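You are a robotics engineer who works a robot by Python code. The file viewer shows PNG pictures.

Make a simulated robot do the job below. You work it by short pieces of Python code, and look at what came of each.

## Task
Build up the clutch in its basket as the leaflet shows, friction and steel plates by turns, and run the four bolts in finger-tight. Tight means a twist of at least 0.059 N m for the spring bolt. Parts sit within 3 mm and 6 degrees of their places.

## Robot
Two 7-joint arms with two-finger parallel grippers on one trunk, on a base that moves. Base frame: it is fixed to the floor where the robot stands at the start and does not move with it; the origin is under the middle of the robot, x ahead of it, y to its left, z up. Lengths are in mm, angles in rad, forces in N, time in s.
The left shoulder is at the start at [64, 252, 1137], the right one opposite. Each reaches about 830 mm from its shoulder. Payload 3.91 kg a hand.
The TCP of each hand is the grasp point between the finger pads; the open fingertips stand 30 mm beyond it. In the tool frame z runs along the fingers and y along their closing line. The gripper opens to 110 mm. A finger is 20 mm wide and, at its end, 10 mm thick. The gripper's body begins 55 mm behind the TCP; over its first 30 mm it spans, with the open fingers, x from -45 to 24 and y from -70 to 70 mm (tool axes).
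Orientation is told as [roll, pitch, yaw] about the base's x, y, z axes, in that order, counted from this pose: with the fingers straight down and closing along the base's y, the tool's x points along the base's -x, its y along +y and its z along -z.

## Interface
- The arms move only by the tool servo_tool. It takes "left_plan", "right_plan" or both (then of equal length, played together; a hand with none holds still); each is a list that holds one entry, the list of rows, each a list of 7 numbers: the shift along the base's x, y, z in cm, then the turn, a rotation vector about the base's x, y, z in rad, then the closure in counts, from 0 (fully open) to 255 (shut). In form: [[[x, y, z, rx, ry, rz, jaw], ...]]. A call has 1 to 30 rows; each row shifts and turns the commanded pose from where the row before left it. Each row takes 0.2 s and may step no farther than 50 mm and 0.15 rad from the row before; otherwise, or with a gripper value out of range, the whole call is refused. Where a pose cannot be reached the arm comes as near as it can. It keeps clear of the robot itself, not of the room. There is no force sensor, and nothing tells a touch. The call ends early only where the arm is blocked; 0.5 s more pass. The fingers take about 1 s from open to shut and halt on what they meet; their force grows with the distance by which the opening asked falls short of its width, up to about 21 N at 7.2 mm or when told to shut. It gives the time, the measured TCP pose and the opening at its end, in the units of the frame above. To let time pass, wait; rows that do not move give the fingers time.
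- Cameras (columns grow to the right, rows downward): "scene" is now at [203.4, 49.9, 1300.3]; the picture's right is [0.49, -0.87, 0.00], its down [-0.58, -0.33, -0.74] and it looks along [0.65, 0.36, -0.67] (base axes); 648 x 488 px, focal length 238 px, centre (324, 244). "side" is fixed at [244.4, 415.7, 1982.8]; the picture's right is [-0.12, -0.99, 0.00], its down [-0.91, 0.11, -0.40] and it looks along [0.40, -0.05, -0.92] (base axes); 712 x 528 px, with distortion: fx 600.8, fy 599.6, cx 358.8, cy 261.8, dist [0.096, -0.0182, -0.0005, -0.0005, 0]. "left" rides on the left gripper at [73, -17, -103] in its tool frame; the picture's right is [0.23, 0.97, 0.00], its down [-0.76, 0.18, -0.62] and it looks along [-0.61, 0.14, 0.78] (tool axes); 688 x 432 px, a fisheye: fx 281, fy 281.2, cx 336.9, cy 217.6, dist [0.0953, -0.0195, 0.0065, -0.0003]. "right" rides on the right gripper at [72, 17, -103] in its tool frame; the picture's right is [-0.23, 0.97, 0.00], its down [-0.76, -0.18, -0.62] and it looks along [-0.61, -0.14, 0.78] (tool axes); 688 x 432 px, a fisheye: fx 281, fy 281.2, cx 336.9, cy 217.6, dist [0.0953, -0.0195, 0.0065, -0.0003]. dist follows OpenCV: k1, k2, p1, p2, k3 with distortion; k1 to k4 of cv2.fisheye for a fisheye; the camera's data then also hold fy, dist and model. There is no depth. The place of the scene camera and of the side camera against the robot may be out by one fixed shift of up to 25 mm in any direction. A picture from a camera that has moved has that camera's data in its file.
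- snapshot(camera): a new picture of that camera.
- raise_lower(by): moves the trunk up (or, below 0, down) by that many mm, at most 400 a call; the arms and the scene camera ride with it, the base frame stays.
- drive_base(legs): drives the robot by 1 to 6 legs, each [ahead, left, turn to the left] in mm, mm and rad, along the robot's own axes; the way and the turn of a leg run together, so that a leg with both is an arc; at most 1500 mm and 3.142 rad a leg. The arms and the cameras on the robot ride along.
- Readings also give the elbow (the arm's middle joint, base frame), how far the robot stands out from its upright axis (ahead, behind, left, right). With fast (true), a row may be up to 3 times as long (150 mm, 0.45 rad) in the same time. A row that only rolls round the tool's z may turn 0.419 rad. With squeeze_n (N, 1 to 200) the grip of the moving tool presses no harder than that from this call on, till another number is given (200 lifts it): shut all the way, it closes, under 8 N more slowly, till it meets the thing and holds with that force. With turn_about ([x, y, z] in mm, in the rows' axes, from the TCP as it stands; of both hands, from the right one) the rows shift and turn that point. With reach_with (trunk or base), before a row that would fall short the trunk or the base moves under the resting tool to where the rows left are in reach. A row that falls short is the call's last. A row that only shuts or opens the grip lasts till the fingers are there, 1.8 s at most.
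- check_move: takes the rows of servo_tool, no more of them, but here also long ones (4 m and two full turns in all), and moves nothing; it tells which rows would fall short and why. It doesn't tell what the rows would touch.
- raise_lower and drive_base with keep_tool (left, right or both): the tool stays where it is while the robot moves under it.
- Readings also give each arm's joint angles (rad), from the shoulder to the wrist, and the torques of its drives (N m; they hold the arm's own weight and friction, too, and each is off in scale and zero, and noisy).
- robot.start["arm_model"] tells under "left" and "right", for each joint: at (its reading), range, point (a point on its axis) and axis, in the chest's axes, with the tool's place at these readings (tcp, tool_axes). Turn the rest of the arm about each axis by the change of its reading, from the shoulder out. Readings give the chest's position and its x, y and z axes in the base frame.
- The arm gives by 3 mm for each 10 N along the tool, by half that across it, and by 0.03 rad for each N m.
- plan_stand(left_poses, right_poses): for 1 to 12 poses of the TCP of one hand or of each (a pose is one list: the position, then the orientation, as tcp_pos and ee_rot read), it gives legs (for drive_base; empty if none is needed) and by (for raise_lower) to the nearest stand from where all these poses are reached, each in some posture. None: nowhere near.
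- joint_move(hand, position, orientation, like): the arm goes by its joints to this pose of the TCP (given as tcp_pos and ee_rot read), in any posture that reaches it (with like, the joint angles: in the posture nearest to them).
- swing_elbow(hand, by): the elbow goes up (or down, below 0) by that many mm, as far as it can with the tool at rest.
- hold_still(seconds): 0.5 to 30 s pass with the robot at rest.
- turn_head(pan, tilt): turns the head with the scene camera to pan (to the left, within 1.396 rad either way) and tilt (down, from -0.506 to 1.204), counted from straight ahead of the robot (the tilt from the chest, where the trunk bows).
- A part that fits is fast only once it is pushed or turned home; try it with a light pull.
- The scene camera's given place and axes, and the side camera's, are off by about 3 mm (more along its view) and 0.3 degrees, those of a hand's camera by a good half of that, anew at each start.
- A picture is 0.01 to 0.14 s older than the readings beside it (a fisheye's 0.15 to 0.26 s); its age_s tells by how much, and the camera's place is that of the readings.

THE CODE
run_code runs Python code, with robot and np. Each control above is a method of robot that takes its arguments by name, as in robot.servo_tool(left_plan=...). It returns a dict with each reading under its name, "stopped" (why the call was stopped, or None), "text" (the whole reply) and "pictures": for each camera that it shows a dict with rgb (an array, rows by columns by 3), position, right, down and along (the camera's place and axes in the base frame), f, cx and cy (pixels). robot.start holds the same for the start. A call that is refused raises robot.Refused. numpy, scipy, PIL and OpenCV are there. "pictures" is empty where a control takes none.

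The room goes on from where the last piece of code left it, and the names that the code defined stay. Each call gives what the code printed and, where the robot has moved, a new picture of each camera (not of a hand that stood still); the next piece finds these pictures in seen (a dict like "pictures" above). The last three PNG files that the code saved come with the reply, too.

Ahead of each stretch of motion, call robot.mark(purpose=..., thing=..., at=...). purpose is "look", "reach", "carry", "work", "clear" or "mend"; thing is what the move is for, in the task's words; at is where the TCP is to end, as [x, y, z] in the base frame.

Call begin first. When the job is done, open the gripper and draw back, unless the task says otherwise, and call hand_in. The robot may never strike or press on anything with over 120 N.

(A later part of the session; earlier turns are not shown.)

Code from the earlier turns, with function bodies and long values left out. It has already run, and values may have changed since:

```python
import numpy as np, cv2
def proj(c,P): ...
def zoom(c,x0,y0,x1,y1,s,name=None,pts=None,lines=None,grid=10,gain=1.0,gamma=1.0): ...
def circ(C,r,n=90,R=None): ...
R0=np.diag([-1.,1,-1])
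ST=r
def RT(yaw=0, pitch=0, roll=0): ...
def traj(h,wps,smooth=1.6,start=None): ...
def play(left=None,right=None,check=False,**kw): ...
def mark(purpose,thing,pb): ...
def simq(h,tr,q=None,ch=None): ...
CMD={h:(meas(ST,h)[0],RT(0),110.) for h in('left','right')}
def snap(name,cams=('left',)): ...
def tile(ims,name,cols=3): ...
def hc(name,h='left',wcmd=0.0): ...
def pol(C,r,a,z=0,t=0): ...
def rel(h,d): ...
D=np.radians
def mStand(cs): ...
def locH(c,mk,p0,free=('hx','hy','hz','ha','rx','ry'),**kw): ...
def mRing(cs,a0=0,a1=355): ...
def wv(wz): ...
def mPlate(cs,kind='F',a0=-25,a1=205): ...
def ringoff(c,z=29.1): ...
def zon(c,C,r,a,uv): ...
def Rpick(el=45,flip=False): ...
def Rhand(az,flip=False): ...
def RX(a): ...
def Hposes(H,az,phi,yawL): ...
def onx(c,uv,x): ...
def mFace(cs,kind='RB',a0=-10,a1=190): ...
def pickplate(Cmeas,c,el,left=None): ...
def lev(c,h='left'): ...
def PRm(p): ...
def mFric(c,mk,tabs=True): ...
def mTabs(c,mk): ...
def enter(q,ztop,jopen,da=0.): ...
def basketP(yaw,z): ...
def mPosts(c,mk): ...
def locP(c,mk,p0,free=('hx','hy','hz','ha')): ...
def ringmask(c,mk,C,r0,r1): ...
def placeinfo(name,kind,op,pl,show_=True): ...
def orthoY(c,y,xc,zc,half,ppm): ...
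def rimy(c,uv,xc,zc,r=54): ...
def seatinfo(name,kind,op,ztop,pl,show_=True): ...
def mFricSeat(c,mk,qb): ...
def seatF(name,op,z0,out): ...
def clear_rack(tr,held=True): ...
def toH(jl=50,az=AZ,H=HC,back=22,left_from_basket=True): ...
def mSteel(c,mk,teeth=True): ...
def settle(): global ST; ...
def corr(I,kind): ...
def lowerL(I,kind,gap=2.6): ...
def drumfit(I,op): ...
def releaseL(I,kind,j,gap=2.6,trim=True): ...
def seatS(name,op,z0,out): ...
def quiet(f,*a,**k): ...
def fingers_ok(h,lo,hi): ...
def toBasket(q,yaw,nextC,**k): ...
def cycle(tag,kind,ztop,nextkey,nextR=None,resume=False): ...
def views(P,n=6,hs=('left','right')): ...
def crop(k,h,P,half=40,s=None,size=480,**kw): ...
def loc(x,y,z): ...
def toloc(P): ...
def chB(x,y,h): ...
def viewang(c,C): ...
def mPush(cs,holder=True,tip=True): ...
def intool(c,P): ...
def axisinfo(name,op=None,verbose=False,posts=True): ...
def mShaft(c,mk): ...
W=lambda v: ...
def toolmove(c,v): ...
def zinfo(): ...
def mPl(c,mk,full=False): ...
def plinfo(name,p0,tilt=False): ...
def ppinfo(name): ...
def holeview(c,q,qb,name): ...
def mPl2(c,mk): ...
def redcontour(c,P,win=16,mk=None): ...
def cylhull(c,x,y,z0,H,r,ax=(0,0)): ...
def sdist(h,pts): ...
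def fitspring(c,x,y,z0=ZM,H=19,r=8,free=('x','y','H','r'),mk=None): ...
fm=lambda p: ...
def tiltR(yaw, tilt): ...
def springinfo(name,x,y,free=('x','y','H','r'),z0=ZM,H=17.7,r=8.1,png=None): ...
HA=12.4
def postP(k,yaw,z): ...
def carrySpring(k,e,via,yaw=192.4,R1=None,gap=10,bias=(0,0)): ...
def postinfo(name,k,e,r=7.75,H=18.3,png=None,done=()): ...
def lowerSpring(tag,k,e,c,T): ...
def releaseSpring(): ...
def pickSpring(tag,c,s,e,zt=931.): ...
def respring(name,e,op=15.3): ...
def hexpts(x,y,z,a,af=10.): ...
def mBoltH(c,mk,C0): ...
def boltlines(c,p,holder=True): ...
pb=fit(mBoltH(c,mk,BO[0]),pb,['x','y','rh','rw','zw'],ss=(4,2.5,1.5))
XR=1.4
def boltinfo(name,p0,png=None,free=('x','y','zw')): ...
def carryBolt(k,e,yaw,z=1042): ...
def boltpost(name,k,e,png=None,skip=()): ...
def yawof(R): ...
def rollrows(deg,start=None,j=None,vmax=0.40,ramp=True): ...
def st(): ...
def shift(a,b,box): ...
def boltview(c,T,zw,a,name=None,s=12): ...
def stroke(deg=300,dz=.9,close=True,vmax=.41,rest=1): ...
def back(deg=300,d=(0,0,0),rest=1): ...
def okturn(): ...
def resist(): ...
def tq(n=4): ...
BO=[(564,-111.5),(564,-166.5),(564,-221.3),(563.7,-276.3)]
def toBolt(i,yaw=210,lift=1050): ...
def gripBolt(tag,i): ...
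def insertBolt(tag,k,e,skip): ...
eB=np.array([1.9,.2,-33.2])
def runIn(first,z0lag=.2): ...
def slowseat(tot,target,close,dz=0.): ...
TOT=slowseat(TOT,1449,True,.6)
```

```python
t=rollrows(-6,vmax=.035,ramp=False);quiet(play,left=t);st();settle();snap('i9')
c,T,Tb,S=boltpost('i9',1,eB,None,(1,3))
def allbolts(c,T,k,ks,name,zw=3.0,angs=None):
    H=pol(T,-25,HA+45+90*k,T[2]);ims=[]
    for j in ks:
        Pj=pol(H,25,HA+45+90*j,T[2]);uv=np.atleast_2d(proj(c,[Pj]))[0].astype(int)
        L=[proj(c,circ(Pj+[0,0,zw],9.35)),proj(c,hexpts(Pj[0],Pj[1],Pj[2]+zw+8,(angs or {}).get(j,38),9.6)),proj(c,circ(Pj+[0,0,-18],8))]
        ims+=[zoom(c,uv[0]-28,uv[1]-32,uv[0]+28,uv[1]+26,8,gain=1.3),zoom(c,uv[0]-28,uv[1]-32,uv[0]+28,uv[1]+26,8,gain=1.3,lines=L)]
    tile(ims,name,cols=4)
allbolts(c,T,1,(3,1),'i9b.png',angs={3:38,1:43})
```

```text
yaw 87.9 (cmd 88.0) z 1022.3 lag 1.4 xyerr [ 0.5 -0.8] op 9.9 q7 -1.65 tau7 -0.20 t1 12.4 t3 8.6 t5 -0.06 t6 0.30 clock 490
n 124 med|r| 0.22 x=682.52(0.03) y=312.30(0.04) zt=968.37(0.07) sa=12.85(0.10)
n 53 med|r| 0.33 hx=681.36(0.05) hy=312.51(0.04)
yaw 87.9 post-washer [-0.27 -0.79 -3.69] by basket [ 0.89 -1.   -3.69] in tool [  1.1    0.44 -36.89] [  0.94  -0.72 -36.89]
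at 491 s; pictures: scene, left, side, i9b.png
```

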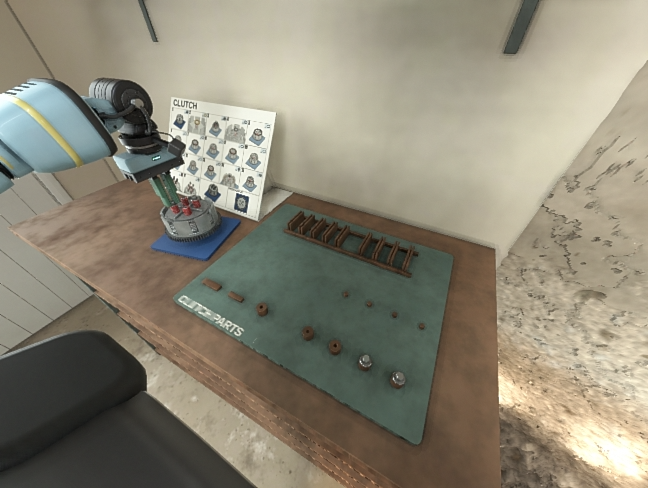

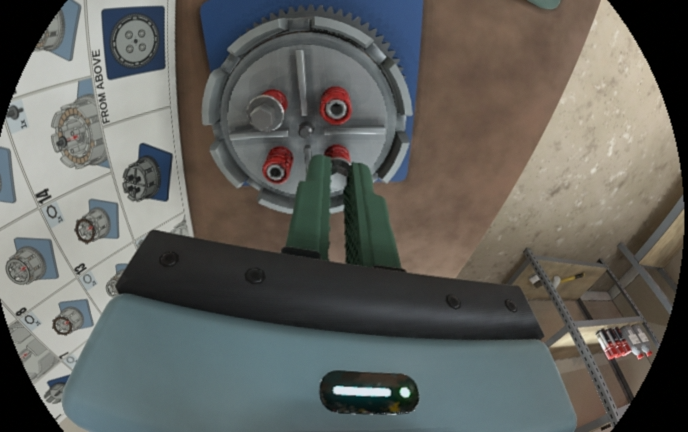

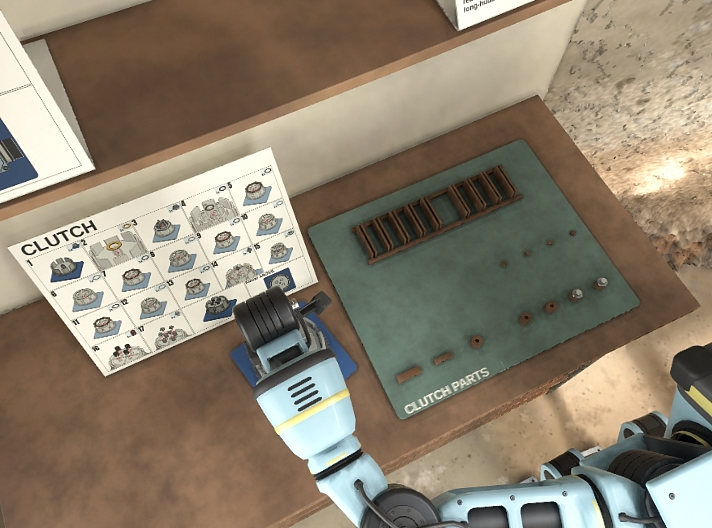

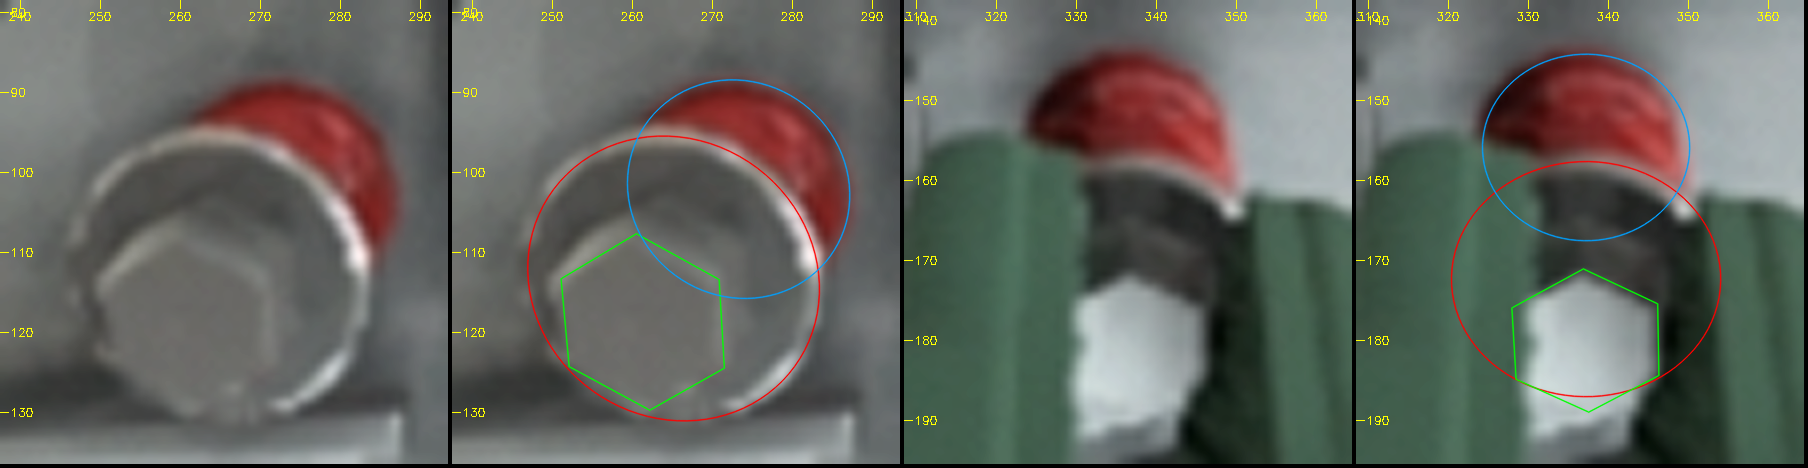

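```python
def insertBolt(tag,k,e,skip):
    snap(tag+'4');c,T,Tb,S=boltpost(tag+'4',k,e,tag+'4.png',skip);d=T-S;dl=T-Tb;assert np.hypot(*d[:2])<3 and np.linalg.norm(dl)<1.5 and -28<d[2]<-21
    def look(n,png=None):
        snap(n);c,T,Tb,S=boltpost(n,k,e,png,skip)
        d=(Tb+dl if len(skip)==3 or np.linalg.norm(T-Tb-dl)>.4 else (T+Tb+dl)/2)-S;print('   -> offset',d.round(2));return d
    P,R,J=CMD['left']
    t=traj('left',[dict(p=P+[.7*d[0],.7*d[1],-2],t=1),dict(p=P+[.7*d[0],.7*d[1],d[2]+17],v=4)],1.2);quiet(play,left=t+[t[-1]]*3);z0=zinfo();print(z0)
    for n in range(3):
        d=look(tag+'5%d'%n)
        if np.hypot(*d[:2])<.55:break
        assert n<2 and np.hypot(*d[:2])<2
        P,R,J=CMD['left'];quiet(play,left=[(P+[.7*d[0],.7*d[1],-1.],R,J)]*4);z0=zinfo();print(z0)
    P,R,J=CMD['left'];mark('work','bolt',P+[0,0,d[2]+3.3])
    t=traj('left',[dict(p=P+[0,0,d[2]+10],v=2)],1.);quiet(play,left=t+[t[-1]]);z=zinfo();print(z)
    assert z['lag']<z0['lag']+1.6 and z['t1']>z0['t1']-1.5,'early contact'
    P,R,J=CMD['left'];t=traj('left',[dict(p=P+[0,0,-4.8],v=2)],1.);quiet(play,left=t+[t[-1]]*2);print(zinfo())
    d=look(tag+'7',tag+'7.png');st();return d
toBolt(2);e=gripBolt('j',2);assert abs(e[0]-2)<.9 and abs(e[2]+33.5)<1.3
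eB=np.array([e[0]-.2+.53*(-33.6-e[2])*-1*0,.2,-33.2]);eB[0]=e[0]-.2-.53*(-33.65-e[2]);print(eB)
carryBolt(0,eB,346);d=insertBolt('j',0,eB,(1,3))
```

```text
21 ik 0.0 q4 2.21 q7 -1.66 2.18
{'z': np.float64(966.1), 'lag': np.float64(0.1), 't1': 16.93, 't3': 7.64, 'op': 22.1}
n 44 med|r| 0.25 x=563.22(0.07) y=-223.14(0.07) zw=906.37(0.25)
bolt in tool [  1.73   0.09 -60.55] tcp [ 564.37 -222.33  966.92]
{'z': np.float64(940.6), 'lag': np.float64(0.0), 't1': 16.8, 't3': 7.68, 'op': 22.1}
n 38 med|r| 0.35 x=563.33(0.07) y=-221.41(0.08) zw=906.74(0.22)
bolt in tool [  0.84  -0.09 -34.13] tcp [ 563.96 -221.18  940.87]
{'z': np.float64(938.6), 'lag': np.float64(-0.7), 't1': 16.77, 't3': 7.54, 'op': 9.0}
n 15 med|r| 0.15 x=564.54(0.09) y=-222.01(0.11) zw=906.41(0.27)
bolt in tool [  2.31   0.17 -32.59] tcp [ 566.29 -220.79  939.01]
[  2.67   0.2  -33.2 ]
25 ik err 0.0 q2 1.3 q7 2.76
{'z': np.float64(1042.7), 'lag': np.float64(0.7), 't1': 14.41, 't3': 7.26, 'op': 9.0} [2.484, 1.204, -1.953, 1.063, -1.45, 1.688, 2.754]
n 145 med|r| 0.18 x=684.03(0.04) y=310.30(0.03) zt=967.69(0.09) sa=12.54(0.07)
n 36 med|r| 0.23 hx=683.13(0.05) hy=310.96(0.05)
yaw 345.6 post-washer [ -1.1    1.17 -25.06] by basket [ -0.2    0.51 -25.06] in tool [  1.36   1.15 -58.26] [  2.4    0.73 -58.26]
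{'z': np.float64(1034.1), 'lag': np.float64(0.2), 't1': 14.35, 't3': 7.24, 'op': 9.0}
n 138 med|r| 0.18 x=683.77(0.04) y=309.19(0.03) zt=968.07(0.08) sa=12.41(0.07)
n 28 med|r| 0.15 hx=682.86(0.05) hy=309.88(0.05)
yaw 345.5 post-washer [ -0.58   0.1  -17.02] by basket [  0.33  -0.59 -17.02] in tool [  2.11   0.21 -50.22] [  3.17  -0.23 -50.22]
   -> offset [ -0.58   0.09 -17.02]
{'z': np.float64(1032.2), 'lag': np.float64(-0.7), 't1': 14.16, 't3': 7.12, 'op': 9.0}
n 134 med|r| 0.20 x=683.09(0.04) y=309.66(0.03) zt=967.54(0.09) sa=12.43(0.07)
n 28 med|r| 0.15 hx=682.11(0.06) hy=310.38(0.05)
yaw 345.6 post-washer [ -0.61   0.13 -15.91] by basket [  0.36  -0.6  -15.91] in tool [  2.07   0.24 -49.12] [  3.19  -0.23 -49.11]
   -> offset [ -0.58   0.1  -15.91]
{'z': np.float64(1033.0), 'lag': np.float64(1.1), 't1': 13.96, 't3': 7.43, 'op': 9.0}
n 136 med|r| 0.16 x=683.14(0.04) y=310.93(0.03) zt=967.65(0.08) sa=12.47(0.07)
n 28 med|r| 0.22 hx=682.09(0.06) hy=311.61(0.06)
yaw 345.6 post-washer [ -0.66   0.02 -14.82] by basket [  0.39  -0.66 -14.82] in tool [  2.05   0.12 -48.02] [  3.23  -0.28 -48.02]
   -> offset [ -0.59   0.01 -14.82]
Traceback (most recent call last):
  File "code150", line 21, in <module>
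    carryBolt(0,eB,346);d=insertBolt('j',0,eB,(1,3))
                          ~~~~~~~~~~^^^^^^^^^^^^^^^^
  File "code150", line 12, in insertBolt
    assert n<2 and np.hypot(*d[:2])<2
           ^^^^^^^^^^^^^^^^^^^^^^^^^^
AssertionError
at 509 s; pictures: scene, left, side, j1.png, j3.png, j4.png
```

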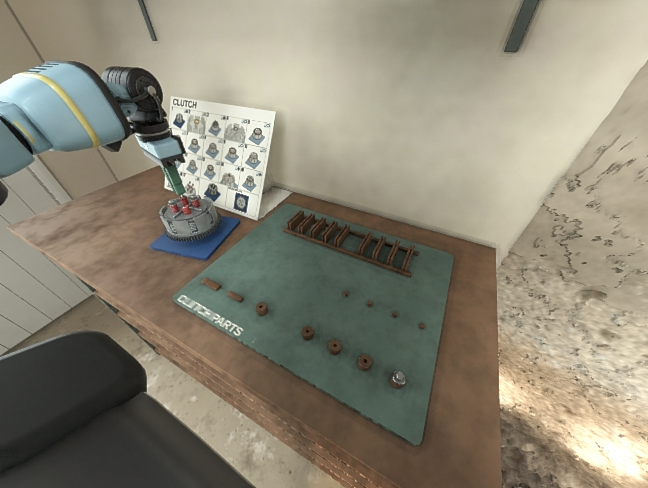

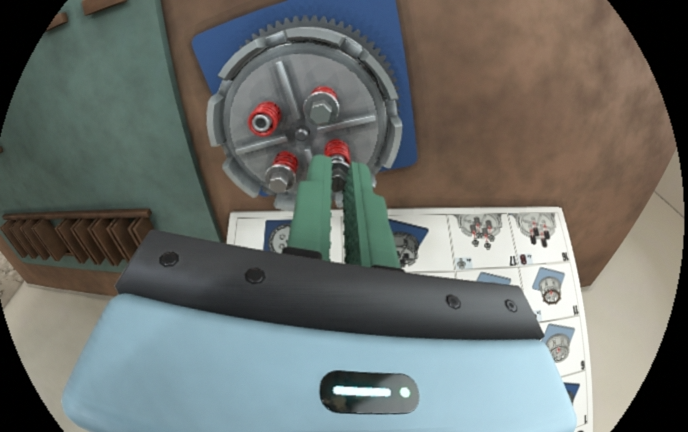

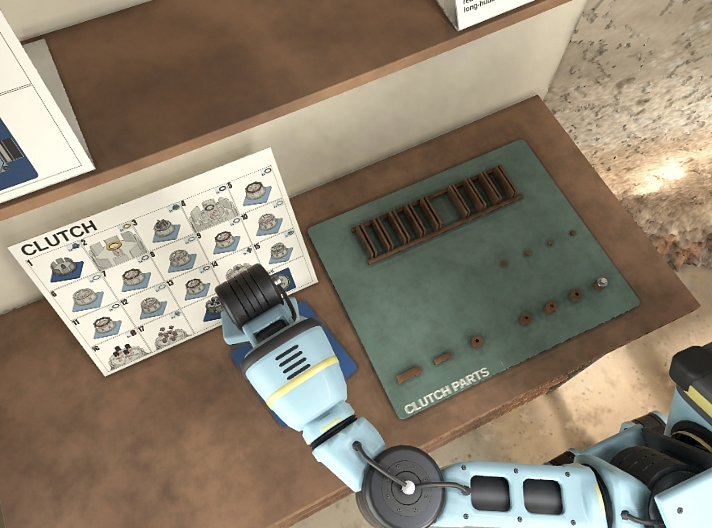

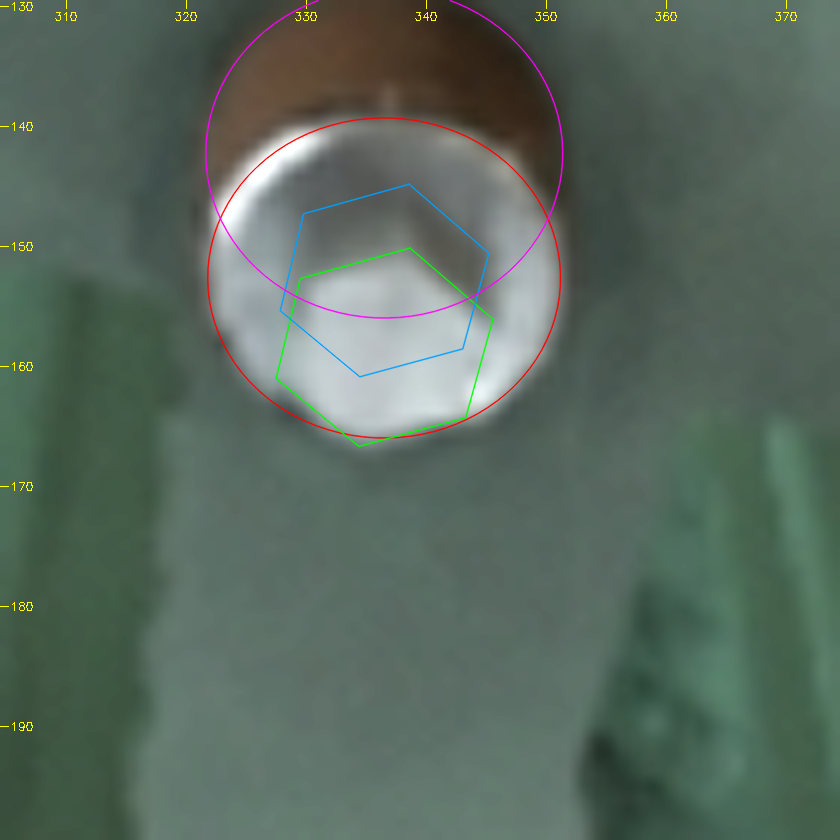

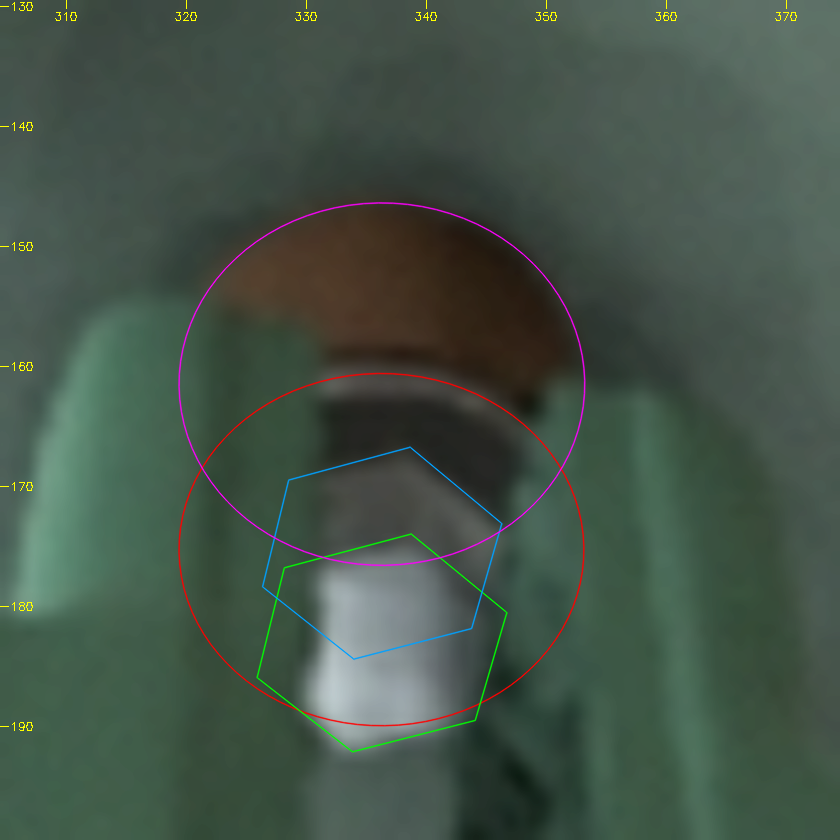

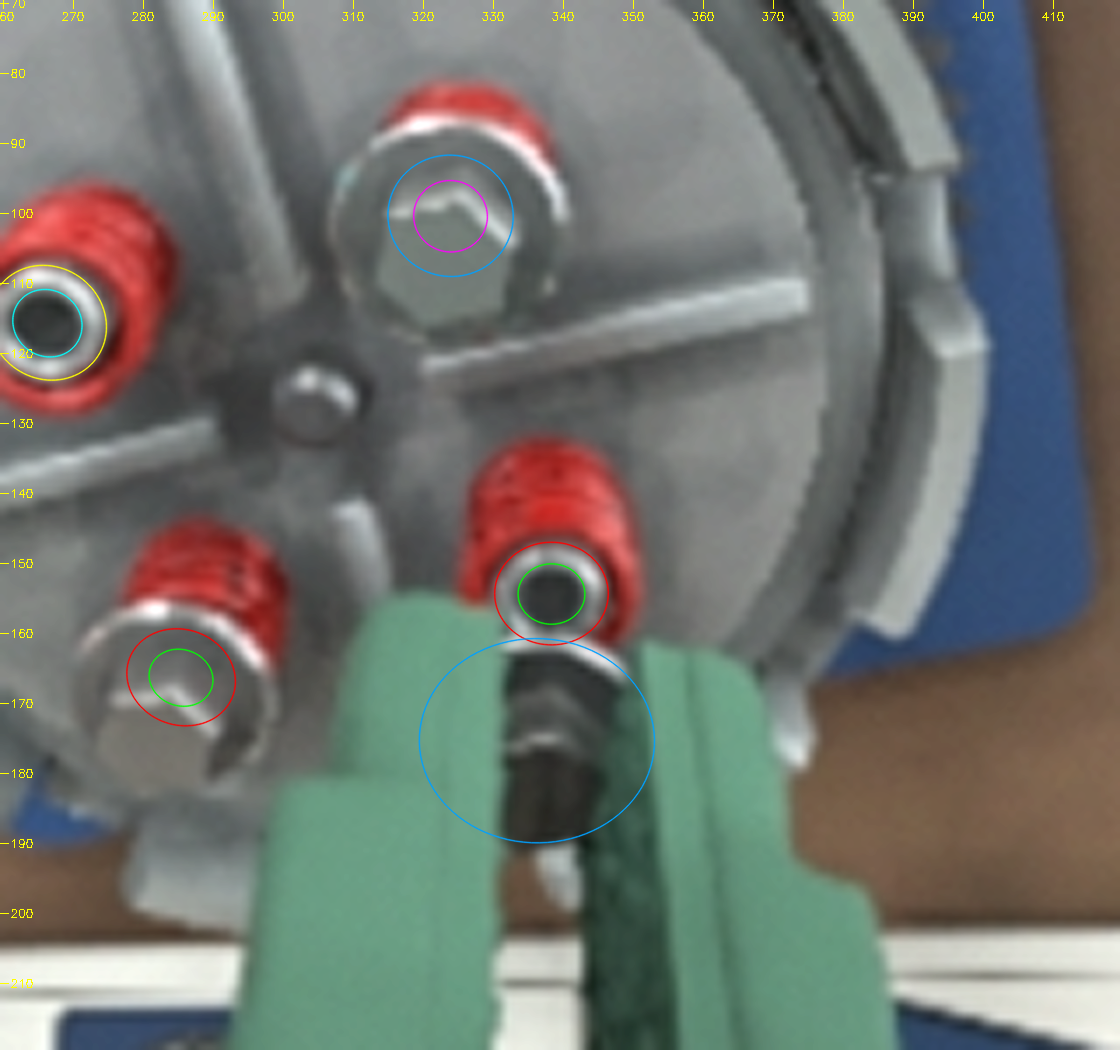

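```python
st();z0=zinfo();eB=np.array([2.2,.2,-32.7])
P,R,J=CMD['left'];mark('work','bolt',P+[0,0,-12])
t=traj('left',[dict(p=P+[.35,0,-5],v=2)],1.);quiet(play,left=t+[t[-1]]);z=zinfo();st()
assert z['lag']<2 and z['t1']>z0['t1']-1.5,'early contact'
P,R,J=CMD['left'];t=traj('left',[dict(p=P+[0,0,-5.],v=2)],1.);quiet(play,left=t+[t[-1]]*2);st()
snap('j7');c,T,Tb,S=boltpost('j7',0,eB,'j7.png',(1,3))
```

```text
yaw 345.6 (cmd 346.0) z 1033.0 lag 1.1 xyerr [1.4 0.2] op 9.0 q7 2.76 tau7 -0.03 t1 14.0 t3 7.4 t5 0.09 t6 0.11 clock 509
yaw 345.6 (cmd 346.0) z 1027.5 lag 0.6 xyerr [ 0.1 -1.4] op 9.0 q7 2.76 tau7 -0.03 t1 14.3 t3 7.1 t5 0.07 t6 0.12 clock 510
yaw 345.7 (cmd 346.0) z 1024.5 lag 2.6 xyerr [ 1.  -0.5] op 9.0 q7 2.76 tau7 0.01 t1 11.5 t3 5.7 t5 0.34 t6 0.29 clock 511
n 136 med|r| 0.17 x=684.13(0.03) y=310.59(0.03) zt=966.88(0.08) sa=12.48(0.06)
n 28 med|r| 0.22 hx=683.17(0.06) hy=311.32(0.05)
yaw 345.6 post-washer [ 0.22 -0.02 -8.42] by basket [ 1.18 -0.75 -8.42] in tool [  2.42   0.25 -41.12] [  3.53  -0.22 -41.12]
at 511 s; pictures: scene, left, side, j7.png
```

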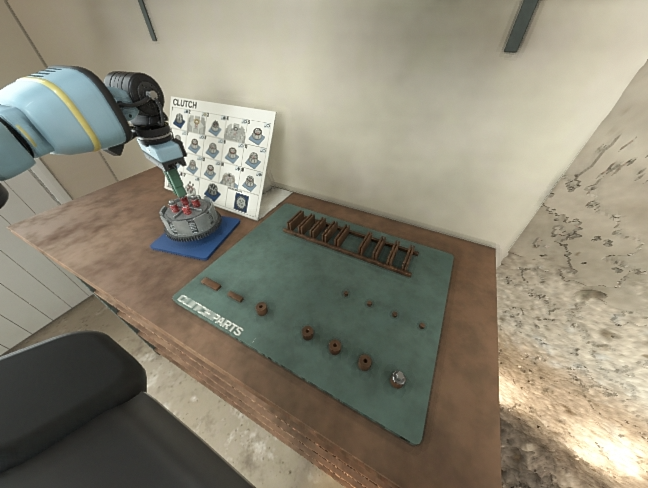

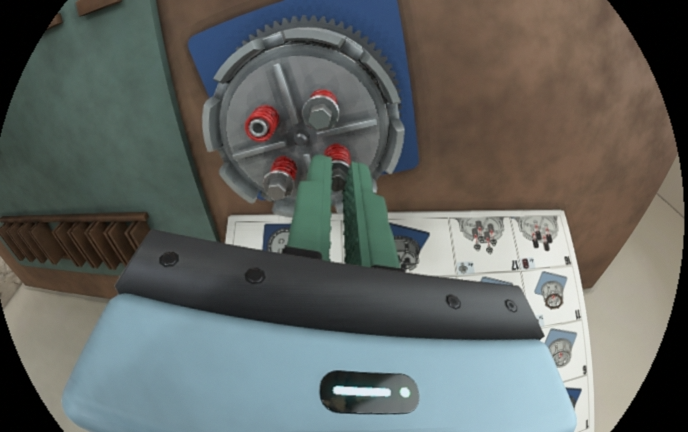

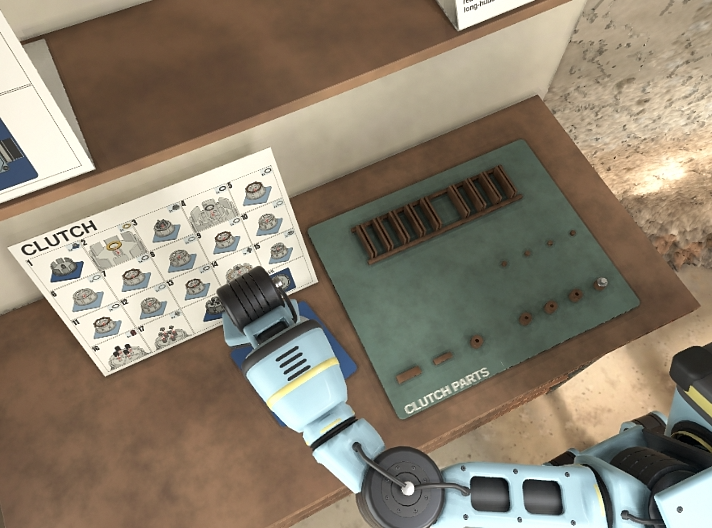

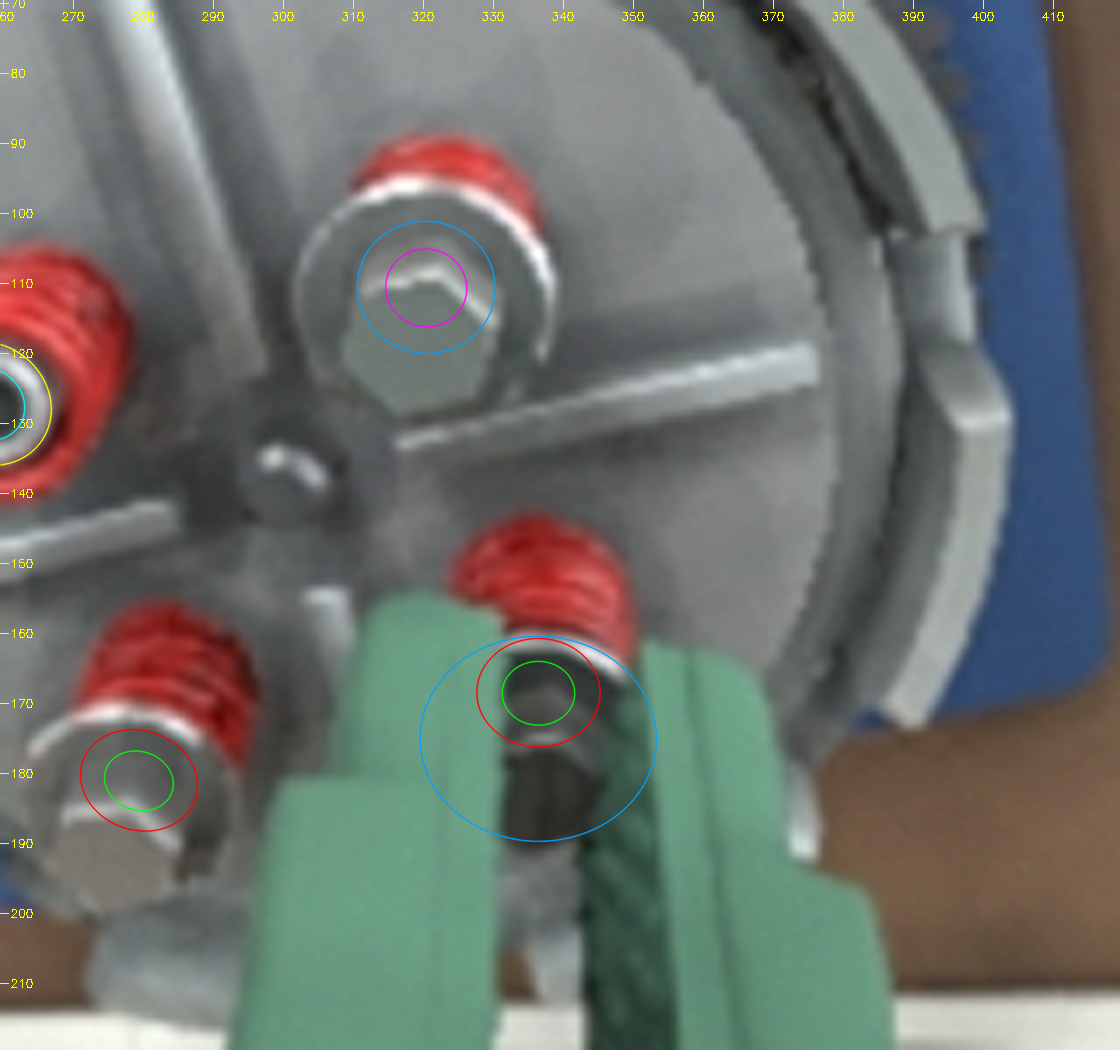

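```python
def runIn(first,z0lag=.2,shift=(0,0)):
    P,R,J=CMD['left'];t=[(P+R@R0@np.array([shift[0],shift[1],0.]),R,J)] if np.hypot(*shift)>.3 else []
    t+=rollrows(-first,t[-1] if t else None,vmax=.38);quiet(play,left=t+[t[-1]]);st();tot=first;assert ST['left_opening']<9.4
    z=zinfo();up=float(np.clip(z['lag']-z0lag,.8,1.9));back(300,(0,0,up))
    for i in range(3):
        stroke(300,1.);tot+=300;assert ST['left_opening']<9.4 and ST['left_joint torques'][6]>-.16,'early resistance'
        back()
    return tot
def finish(tot,tag):
    P,R,J=CMD['left'];t=[(P,R,0.),(P+[0,0,-.6],R,0.)]
    t+=rollrows(-(1432-tot),t[-1],vmax=.38);t+=rollrows(-22,t[-1],vmax=.042,ramp=False)
    quiet(play,left=t);st();m=tq(2);snap(tag);zoom(hc(tag),315,145,365,200,12,tag+'z.png',gain=2.);return m
TOT=runIn(320,shift=(.8,0));m=finish(TOT,'j8')
```

```text
yaw 25.8 (cmd 26.0) z 1023.7 lag 1.8 xyerr [-0.  -2.4] op 9.0 q7 -2.81 tau7 -0.05 t1 11.6 t3 6.1 t5 -0.03 t6 0.24 clock 515
yaw 326.0 (cmd 326.0) z 1024.1 lag 0.6 xyerr [-0.2 -1. ] op 19.0 q7 2.42 tau7 -0.02 t1 14.0 t3 7.6 t5 0.09 t6 0.12 clock 519
yaw 25.8 (cmd 26.0) z 1024.4 lag 1.9 xyerr [-0.2 -0.3] op 8.8 q7 -2.82 tau7 -0.02 t1 14.2 t3 6.9 t5 -0.51 t6 0.36 clock 522
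yaw 326.2 (cmd 326.0) z 1024.0 lag 1.5 xyerr [-0.2  0.1] op 18.8 q7 2.42 tau7 -0.06 t1 14.8 t3 7.3 t5 0.02 t6 0.12 clock 526
yaw 25.9 (cmd 26.0) z 1022.3 lag 0.8 xyerr [ 0.1 -1.3] op 9.1 q7 -2.82 tau7 -0.06 t1 13.6 t3 7.4 t5 -0.07 t6 0.16 clock 530
yaw 326.1 (cmd 326.0) z 1022.2 lag 0.7 xyerr [ 0.1 -0.9] op 18.9 q7 2.42 tau7 -0.07 t1 13.5 t3 7.4 t5 0.07 t6 0.21 clock 534
yaw 25.9 (cmd 26.0) z 1020.8 lag 0.3 xyerr [-0.1 -1.6] op 9.0 q7 -2.81 tau7 -0.01 t1 12.8 t3 6.3 t5 -0.04 t6 0.26 clock 538
yaw 326.1 (cmd 326.0) z 1020.0 lag -0.5 xyerr [ 1.1 -0.3] op 19.0 q7 2.42 tau7 -0.02 t1 13.7 t3 7.5 t5 0.08 t6 0.03 clock 541
yaw 92.3 (cmd 92.0) z 1019.8 lag -0.1 xyerr [ 0.9 -0.7] op 9.9 q7 -1.66 tau7 -0.12 t1 13.9 t3 6.8 t5 -0.49 t6 0.42 clock 546
tau7 [-0.12, -0.17, -0.11] mean -0.133 opening 9.9
at 547 s; pictures: scene, left, side, j8z.png
```

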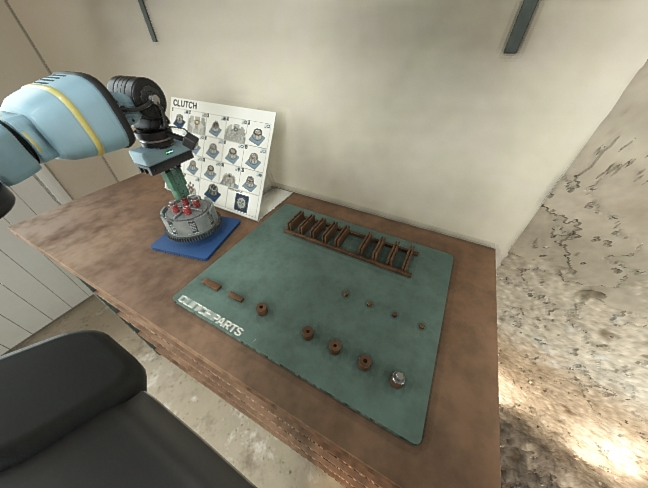

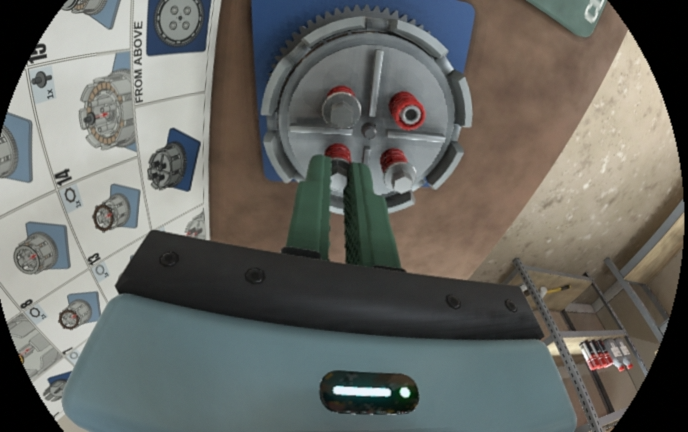

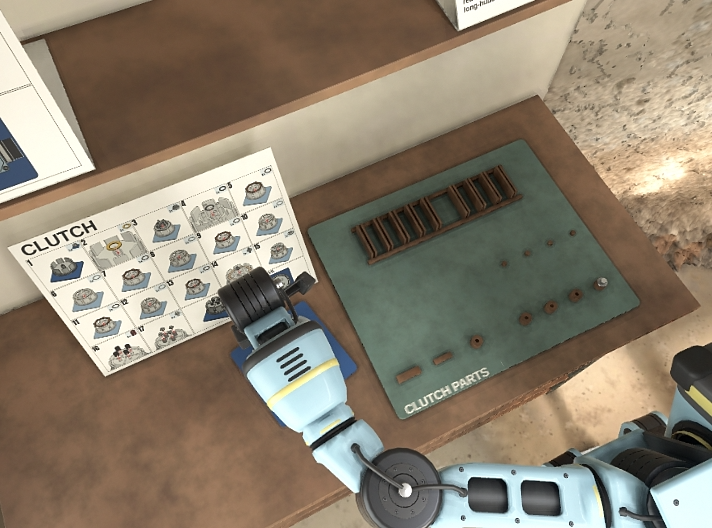

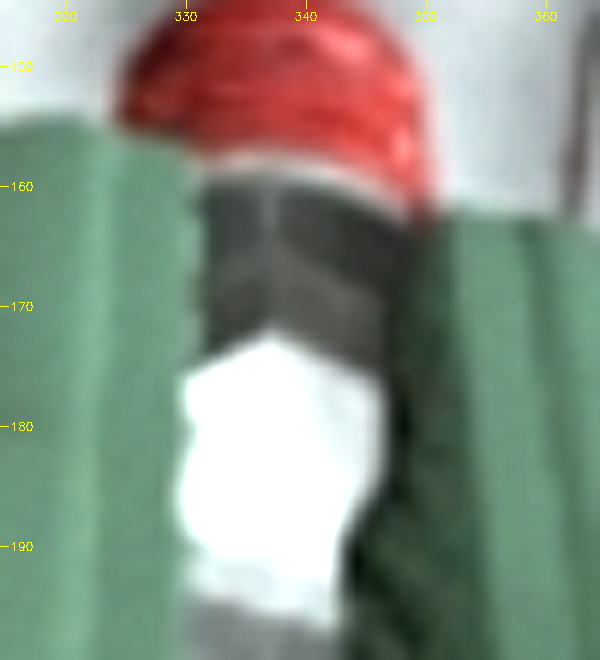

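```python
toBolt(3);e=gripBolt('m',3);assert abs(e[0]-2)<.9 and abs(e[2]+33.5)<1.3
eB=np.array([e[0]-.1,.2,e[2]+.2]);print(eB)
carryBolt(2,eB,338);d=insertBolt('m',2,eB,(0,1,3))
```

```text
20 ik 0.0 q4 2.15 q7 -1.67 2.22
{'z': np.float64(966.7), 'lag': np.float64(0.7), 't1': 17.24, 't3': 7.49, 'op': 20.9}
n 42 med|r| 0.20 x=562.46(0.07) y=-276.47(0.07) zw=906.76(0.25)
bolt in tool [  1.92  -0.17 -59.81] tcp [ 564.15 -275.72  966.57]
{'z': np.float64(940.5), 'lag': np.float64(-0.4), 't1': 17.21, 't3': 7.69, 'op': 20.9}
n 35 med|r| 0.21 x=562.27(0.07) y=-277.03(0.07) zw=906.47(0.19)
bolt in tool [  1.98   0.08 -34.73] tcp [ 563.95 -275.99  941.2 ]
{'z': np.float64(938.9), 'lag': np.float64(-0.4), 't1': 17.0, 't3': 7.1, 'op': 9.1}
n 16 med|r| 0.17 x=562.90(0.08) y=-277.15(0.10) zw=906.01(0.32)
bolt in tool [  0.94   0.35 -33.28] tcp [ 563.51 -276.4   939.29]
Traceback (most recent call last):
  File "code153", line 2, in <module>
    toBolt(3);e=gripBolt('m',3);assert abs(e[0]-2)<.9 and abs(e[2]+33.5)<1.3
                                       ^^^^^^^^^^^^^^^^^^^^^^^^^^^^^^^^^^^^^
AssertionError
at 556 s; pictures: scene, left, side, m1.png, m3.png
```

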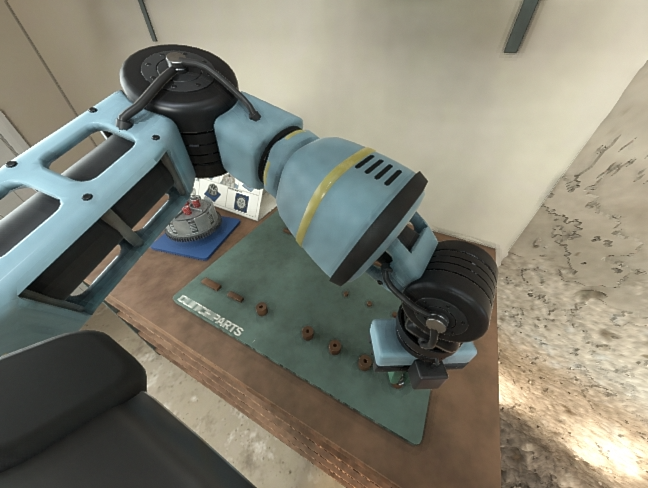

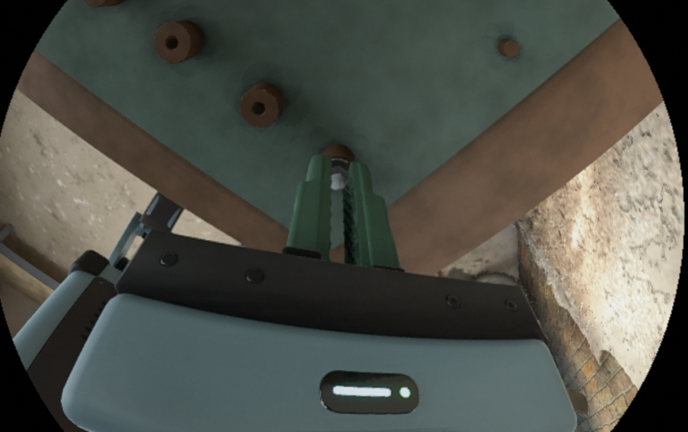

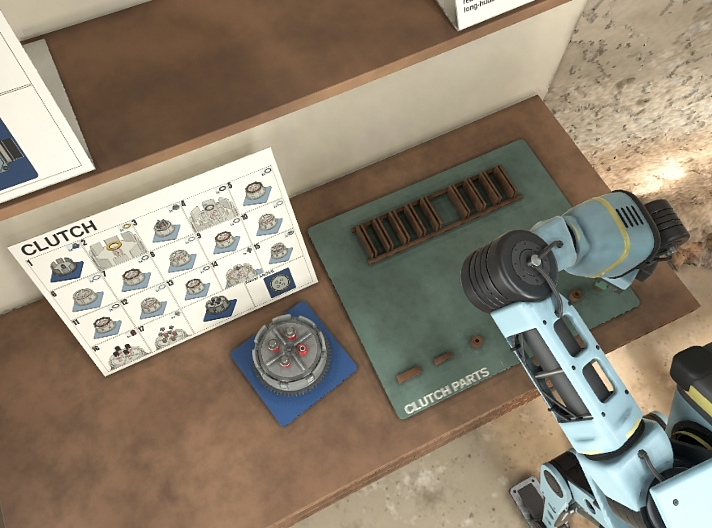

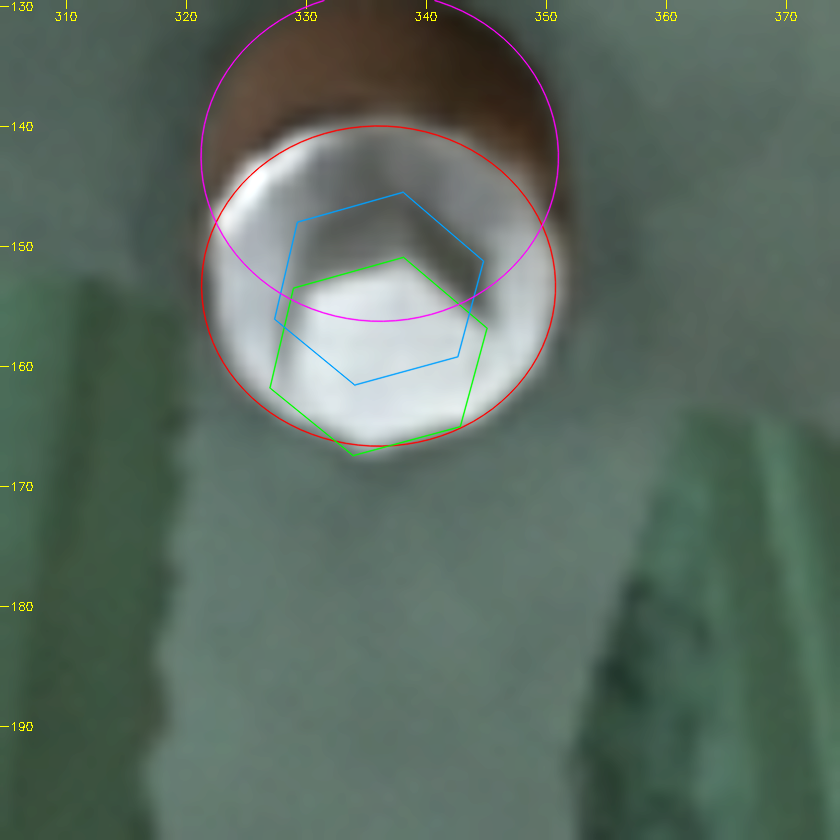

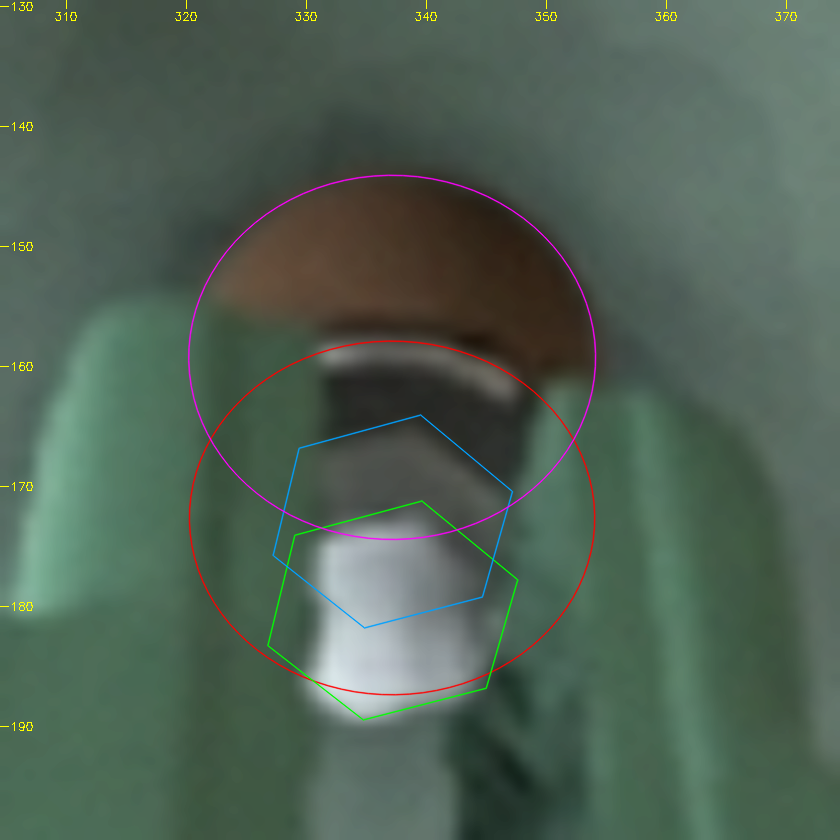

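```python
eB=np.array([.9,.2,-33.1])
carryBolt(2,eB,338);d=insertBolt('m',2,eB,(0,1,3))
```

```text
24 ik err 0.0 q2 1.34 q7 2.82
{'z': np.float64(1043.1), 'lag': np.float64(1.1), 't1': 12.77, 't3': 8.05, 'op': 9.1} [2.56, 1.311, -1.976, 1.358, -1.466, 1.707, 2.81]
n 136 med|r| 0.20 x=683.73(0.04) y=311.01(0.03) zt=967.00(0.10) sa=12.79(0.07)
n 15 med|r| 0.10 hx=682.77(0.09) hy=311.43(0.07)
yaw 337.8 post-washer [ -1.03   0.91 -26.63] by basket [ -0.07   0.49 -26.63] in tool [ -0.39   0.62 -59.73] [  0.66   0.6  -59.73]
{'z': np.float64(1032.6), 'lag': np.float64(0.2), 't1': 12.38, 't3': 7.93, 'op': 9.1}
n 131 med|r| 0.18 x=683.22(0.05) y=309.84(0.03) zt=967.24(0.09) sa=13.02(0.07)
numpy/_core/fromnumeric.py:3860: RuntimeWarning: Mean of empty slice.
  return _methods._mean(a, axis=axis, dtype=dtype,
numpy/_core/_methods.py:144: RuntimeWarning: invalid value encountered in scalar divide
  ret = ret.dtype.type(ret / rcount)
n 0 med|r| nan hx=683.22(0.00) hy=309.84(0.00)
yaw 337.8 post-washer [  1.02  -0.05 -16.54] by basket [  1.02  -0.05 -16.54] in tool [  1.88   0.54 -49.64] [  1.88   0.54 -49.64]
   -> offset [  0.06   0.37 -16.54]
{'z': np.float64(1026.7), 'lag': np.float64(0.9), 't1': 12.39, 't3': 8.26, 'op': 9.1}
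{'z': np.float64(1026.1), 'lag': np.float64(5.1), 't1': 9.65, 't3': 6.08, 'op': 9.1}
n 133 med|r| 0.20 x=683.40(0.04) y=309.85(0.03) zt=967.40(0.08) sa=12.80(0.06)
n 0 med|r| nan hx=683.40(0.00) hy=309.85(0.00)
yaw 337.8 post-washer [ 0.86  0.37 -8.73] by basket [ 0.86  0.37 -8.73] in tool [  1.55   0.83 -41.83] [  1.55   0.83 -41.83]
   -> offset [-0.1   0.79 -8.73]
yaw 338.0 (cmd 338.0) z 1026.1 lag 5.1 xyerr [-1.  -2.3] op 9.1 q7 2.81 tau7 -0.02 t1 9.7 t3 6.1 t5 0.37 t6 -0.32 clock 566
at 566 s; pictures: scene, left, side, m4.png, m7.png
```

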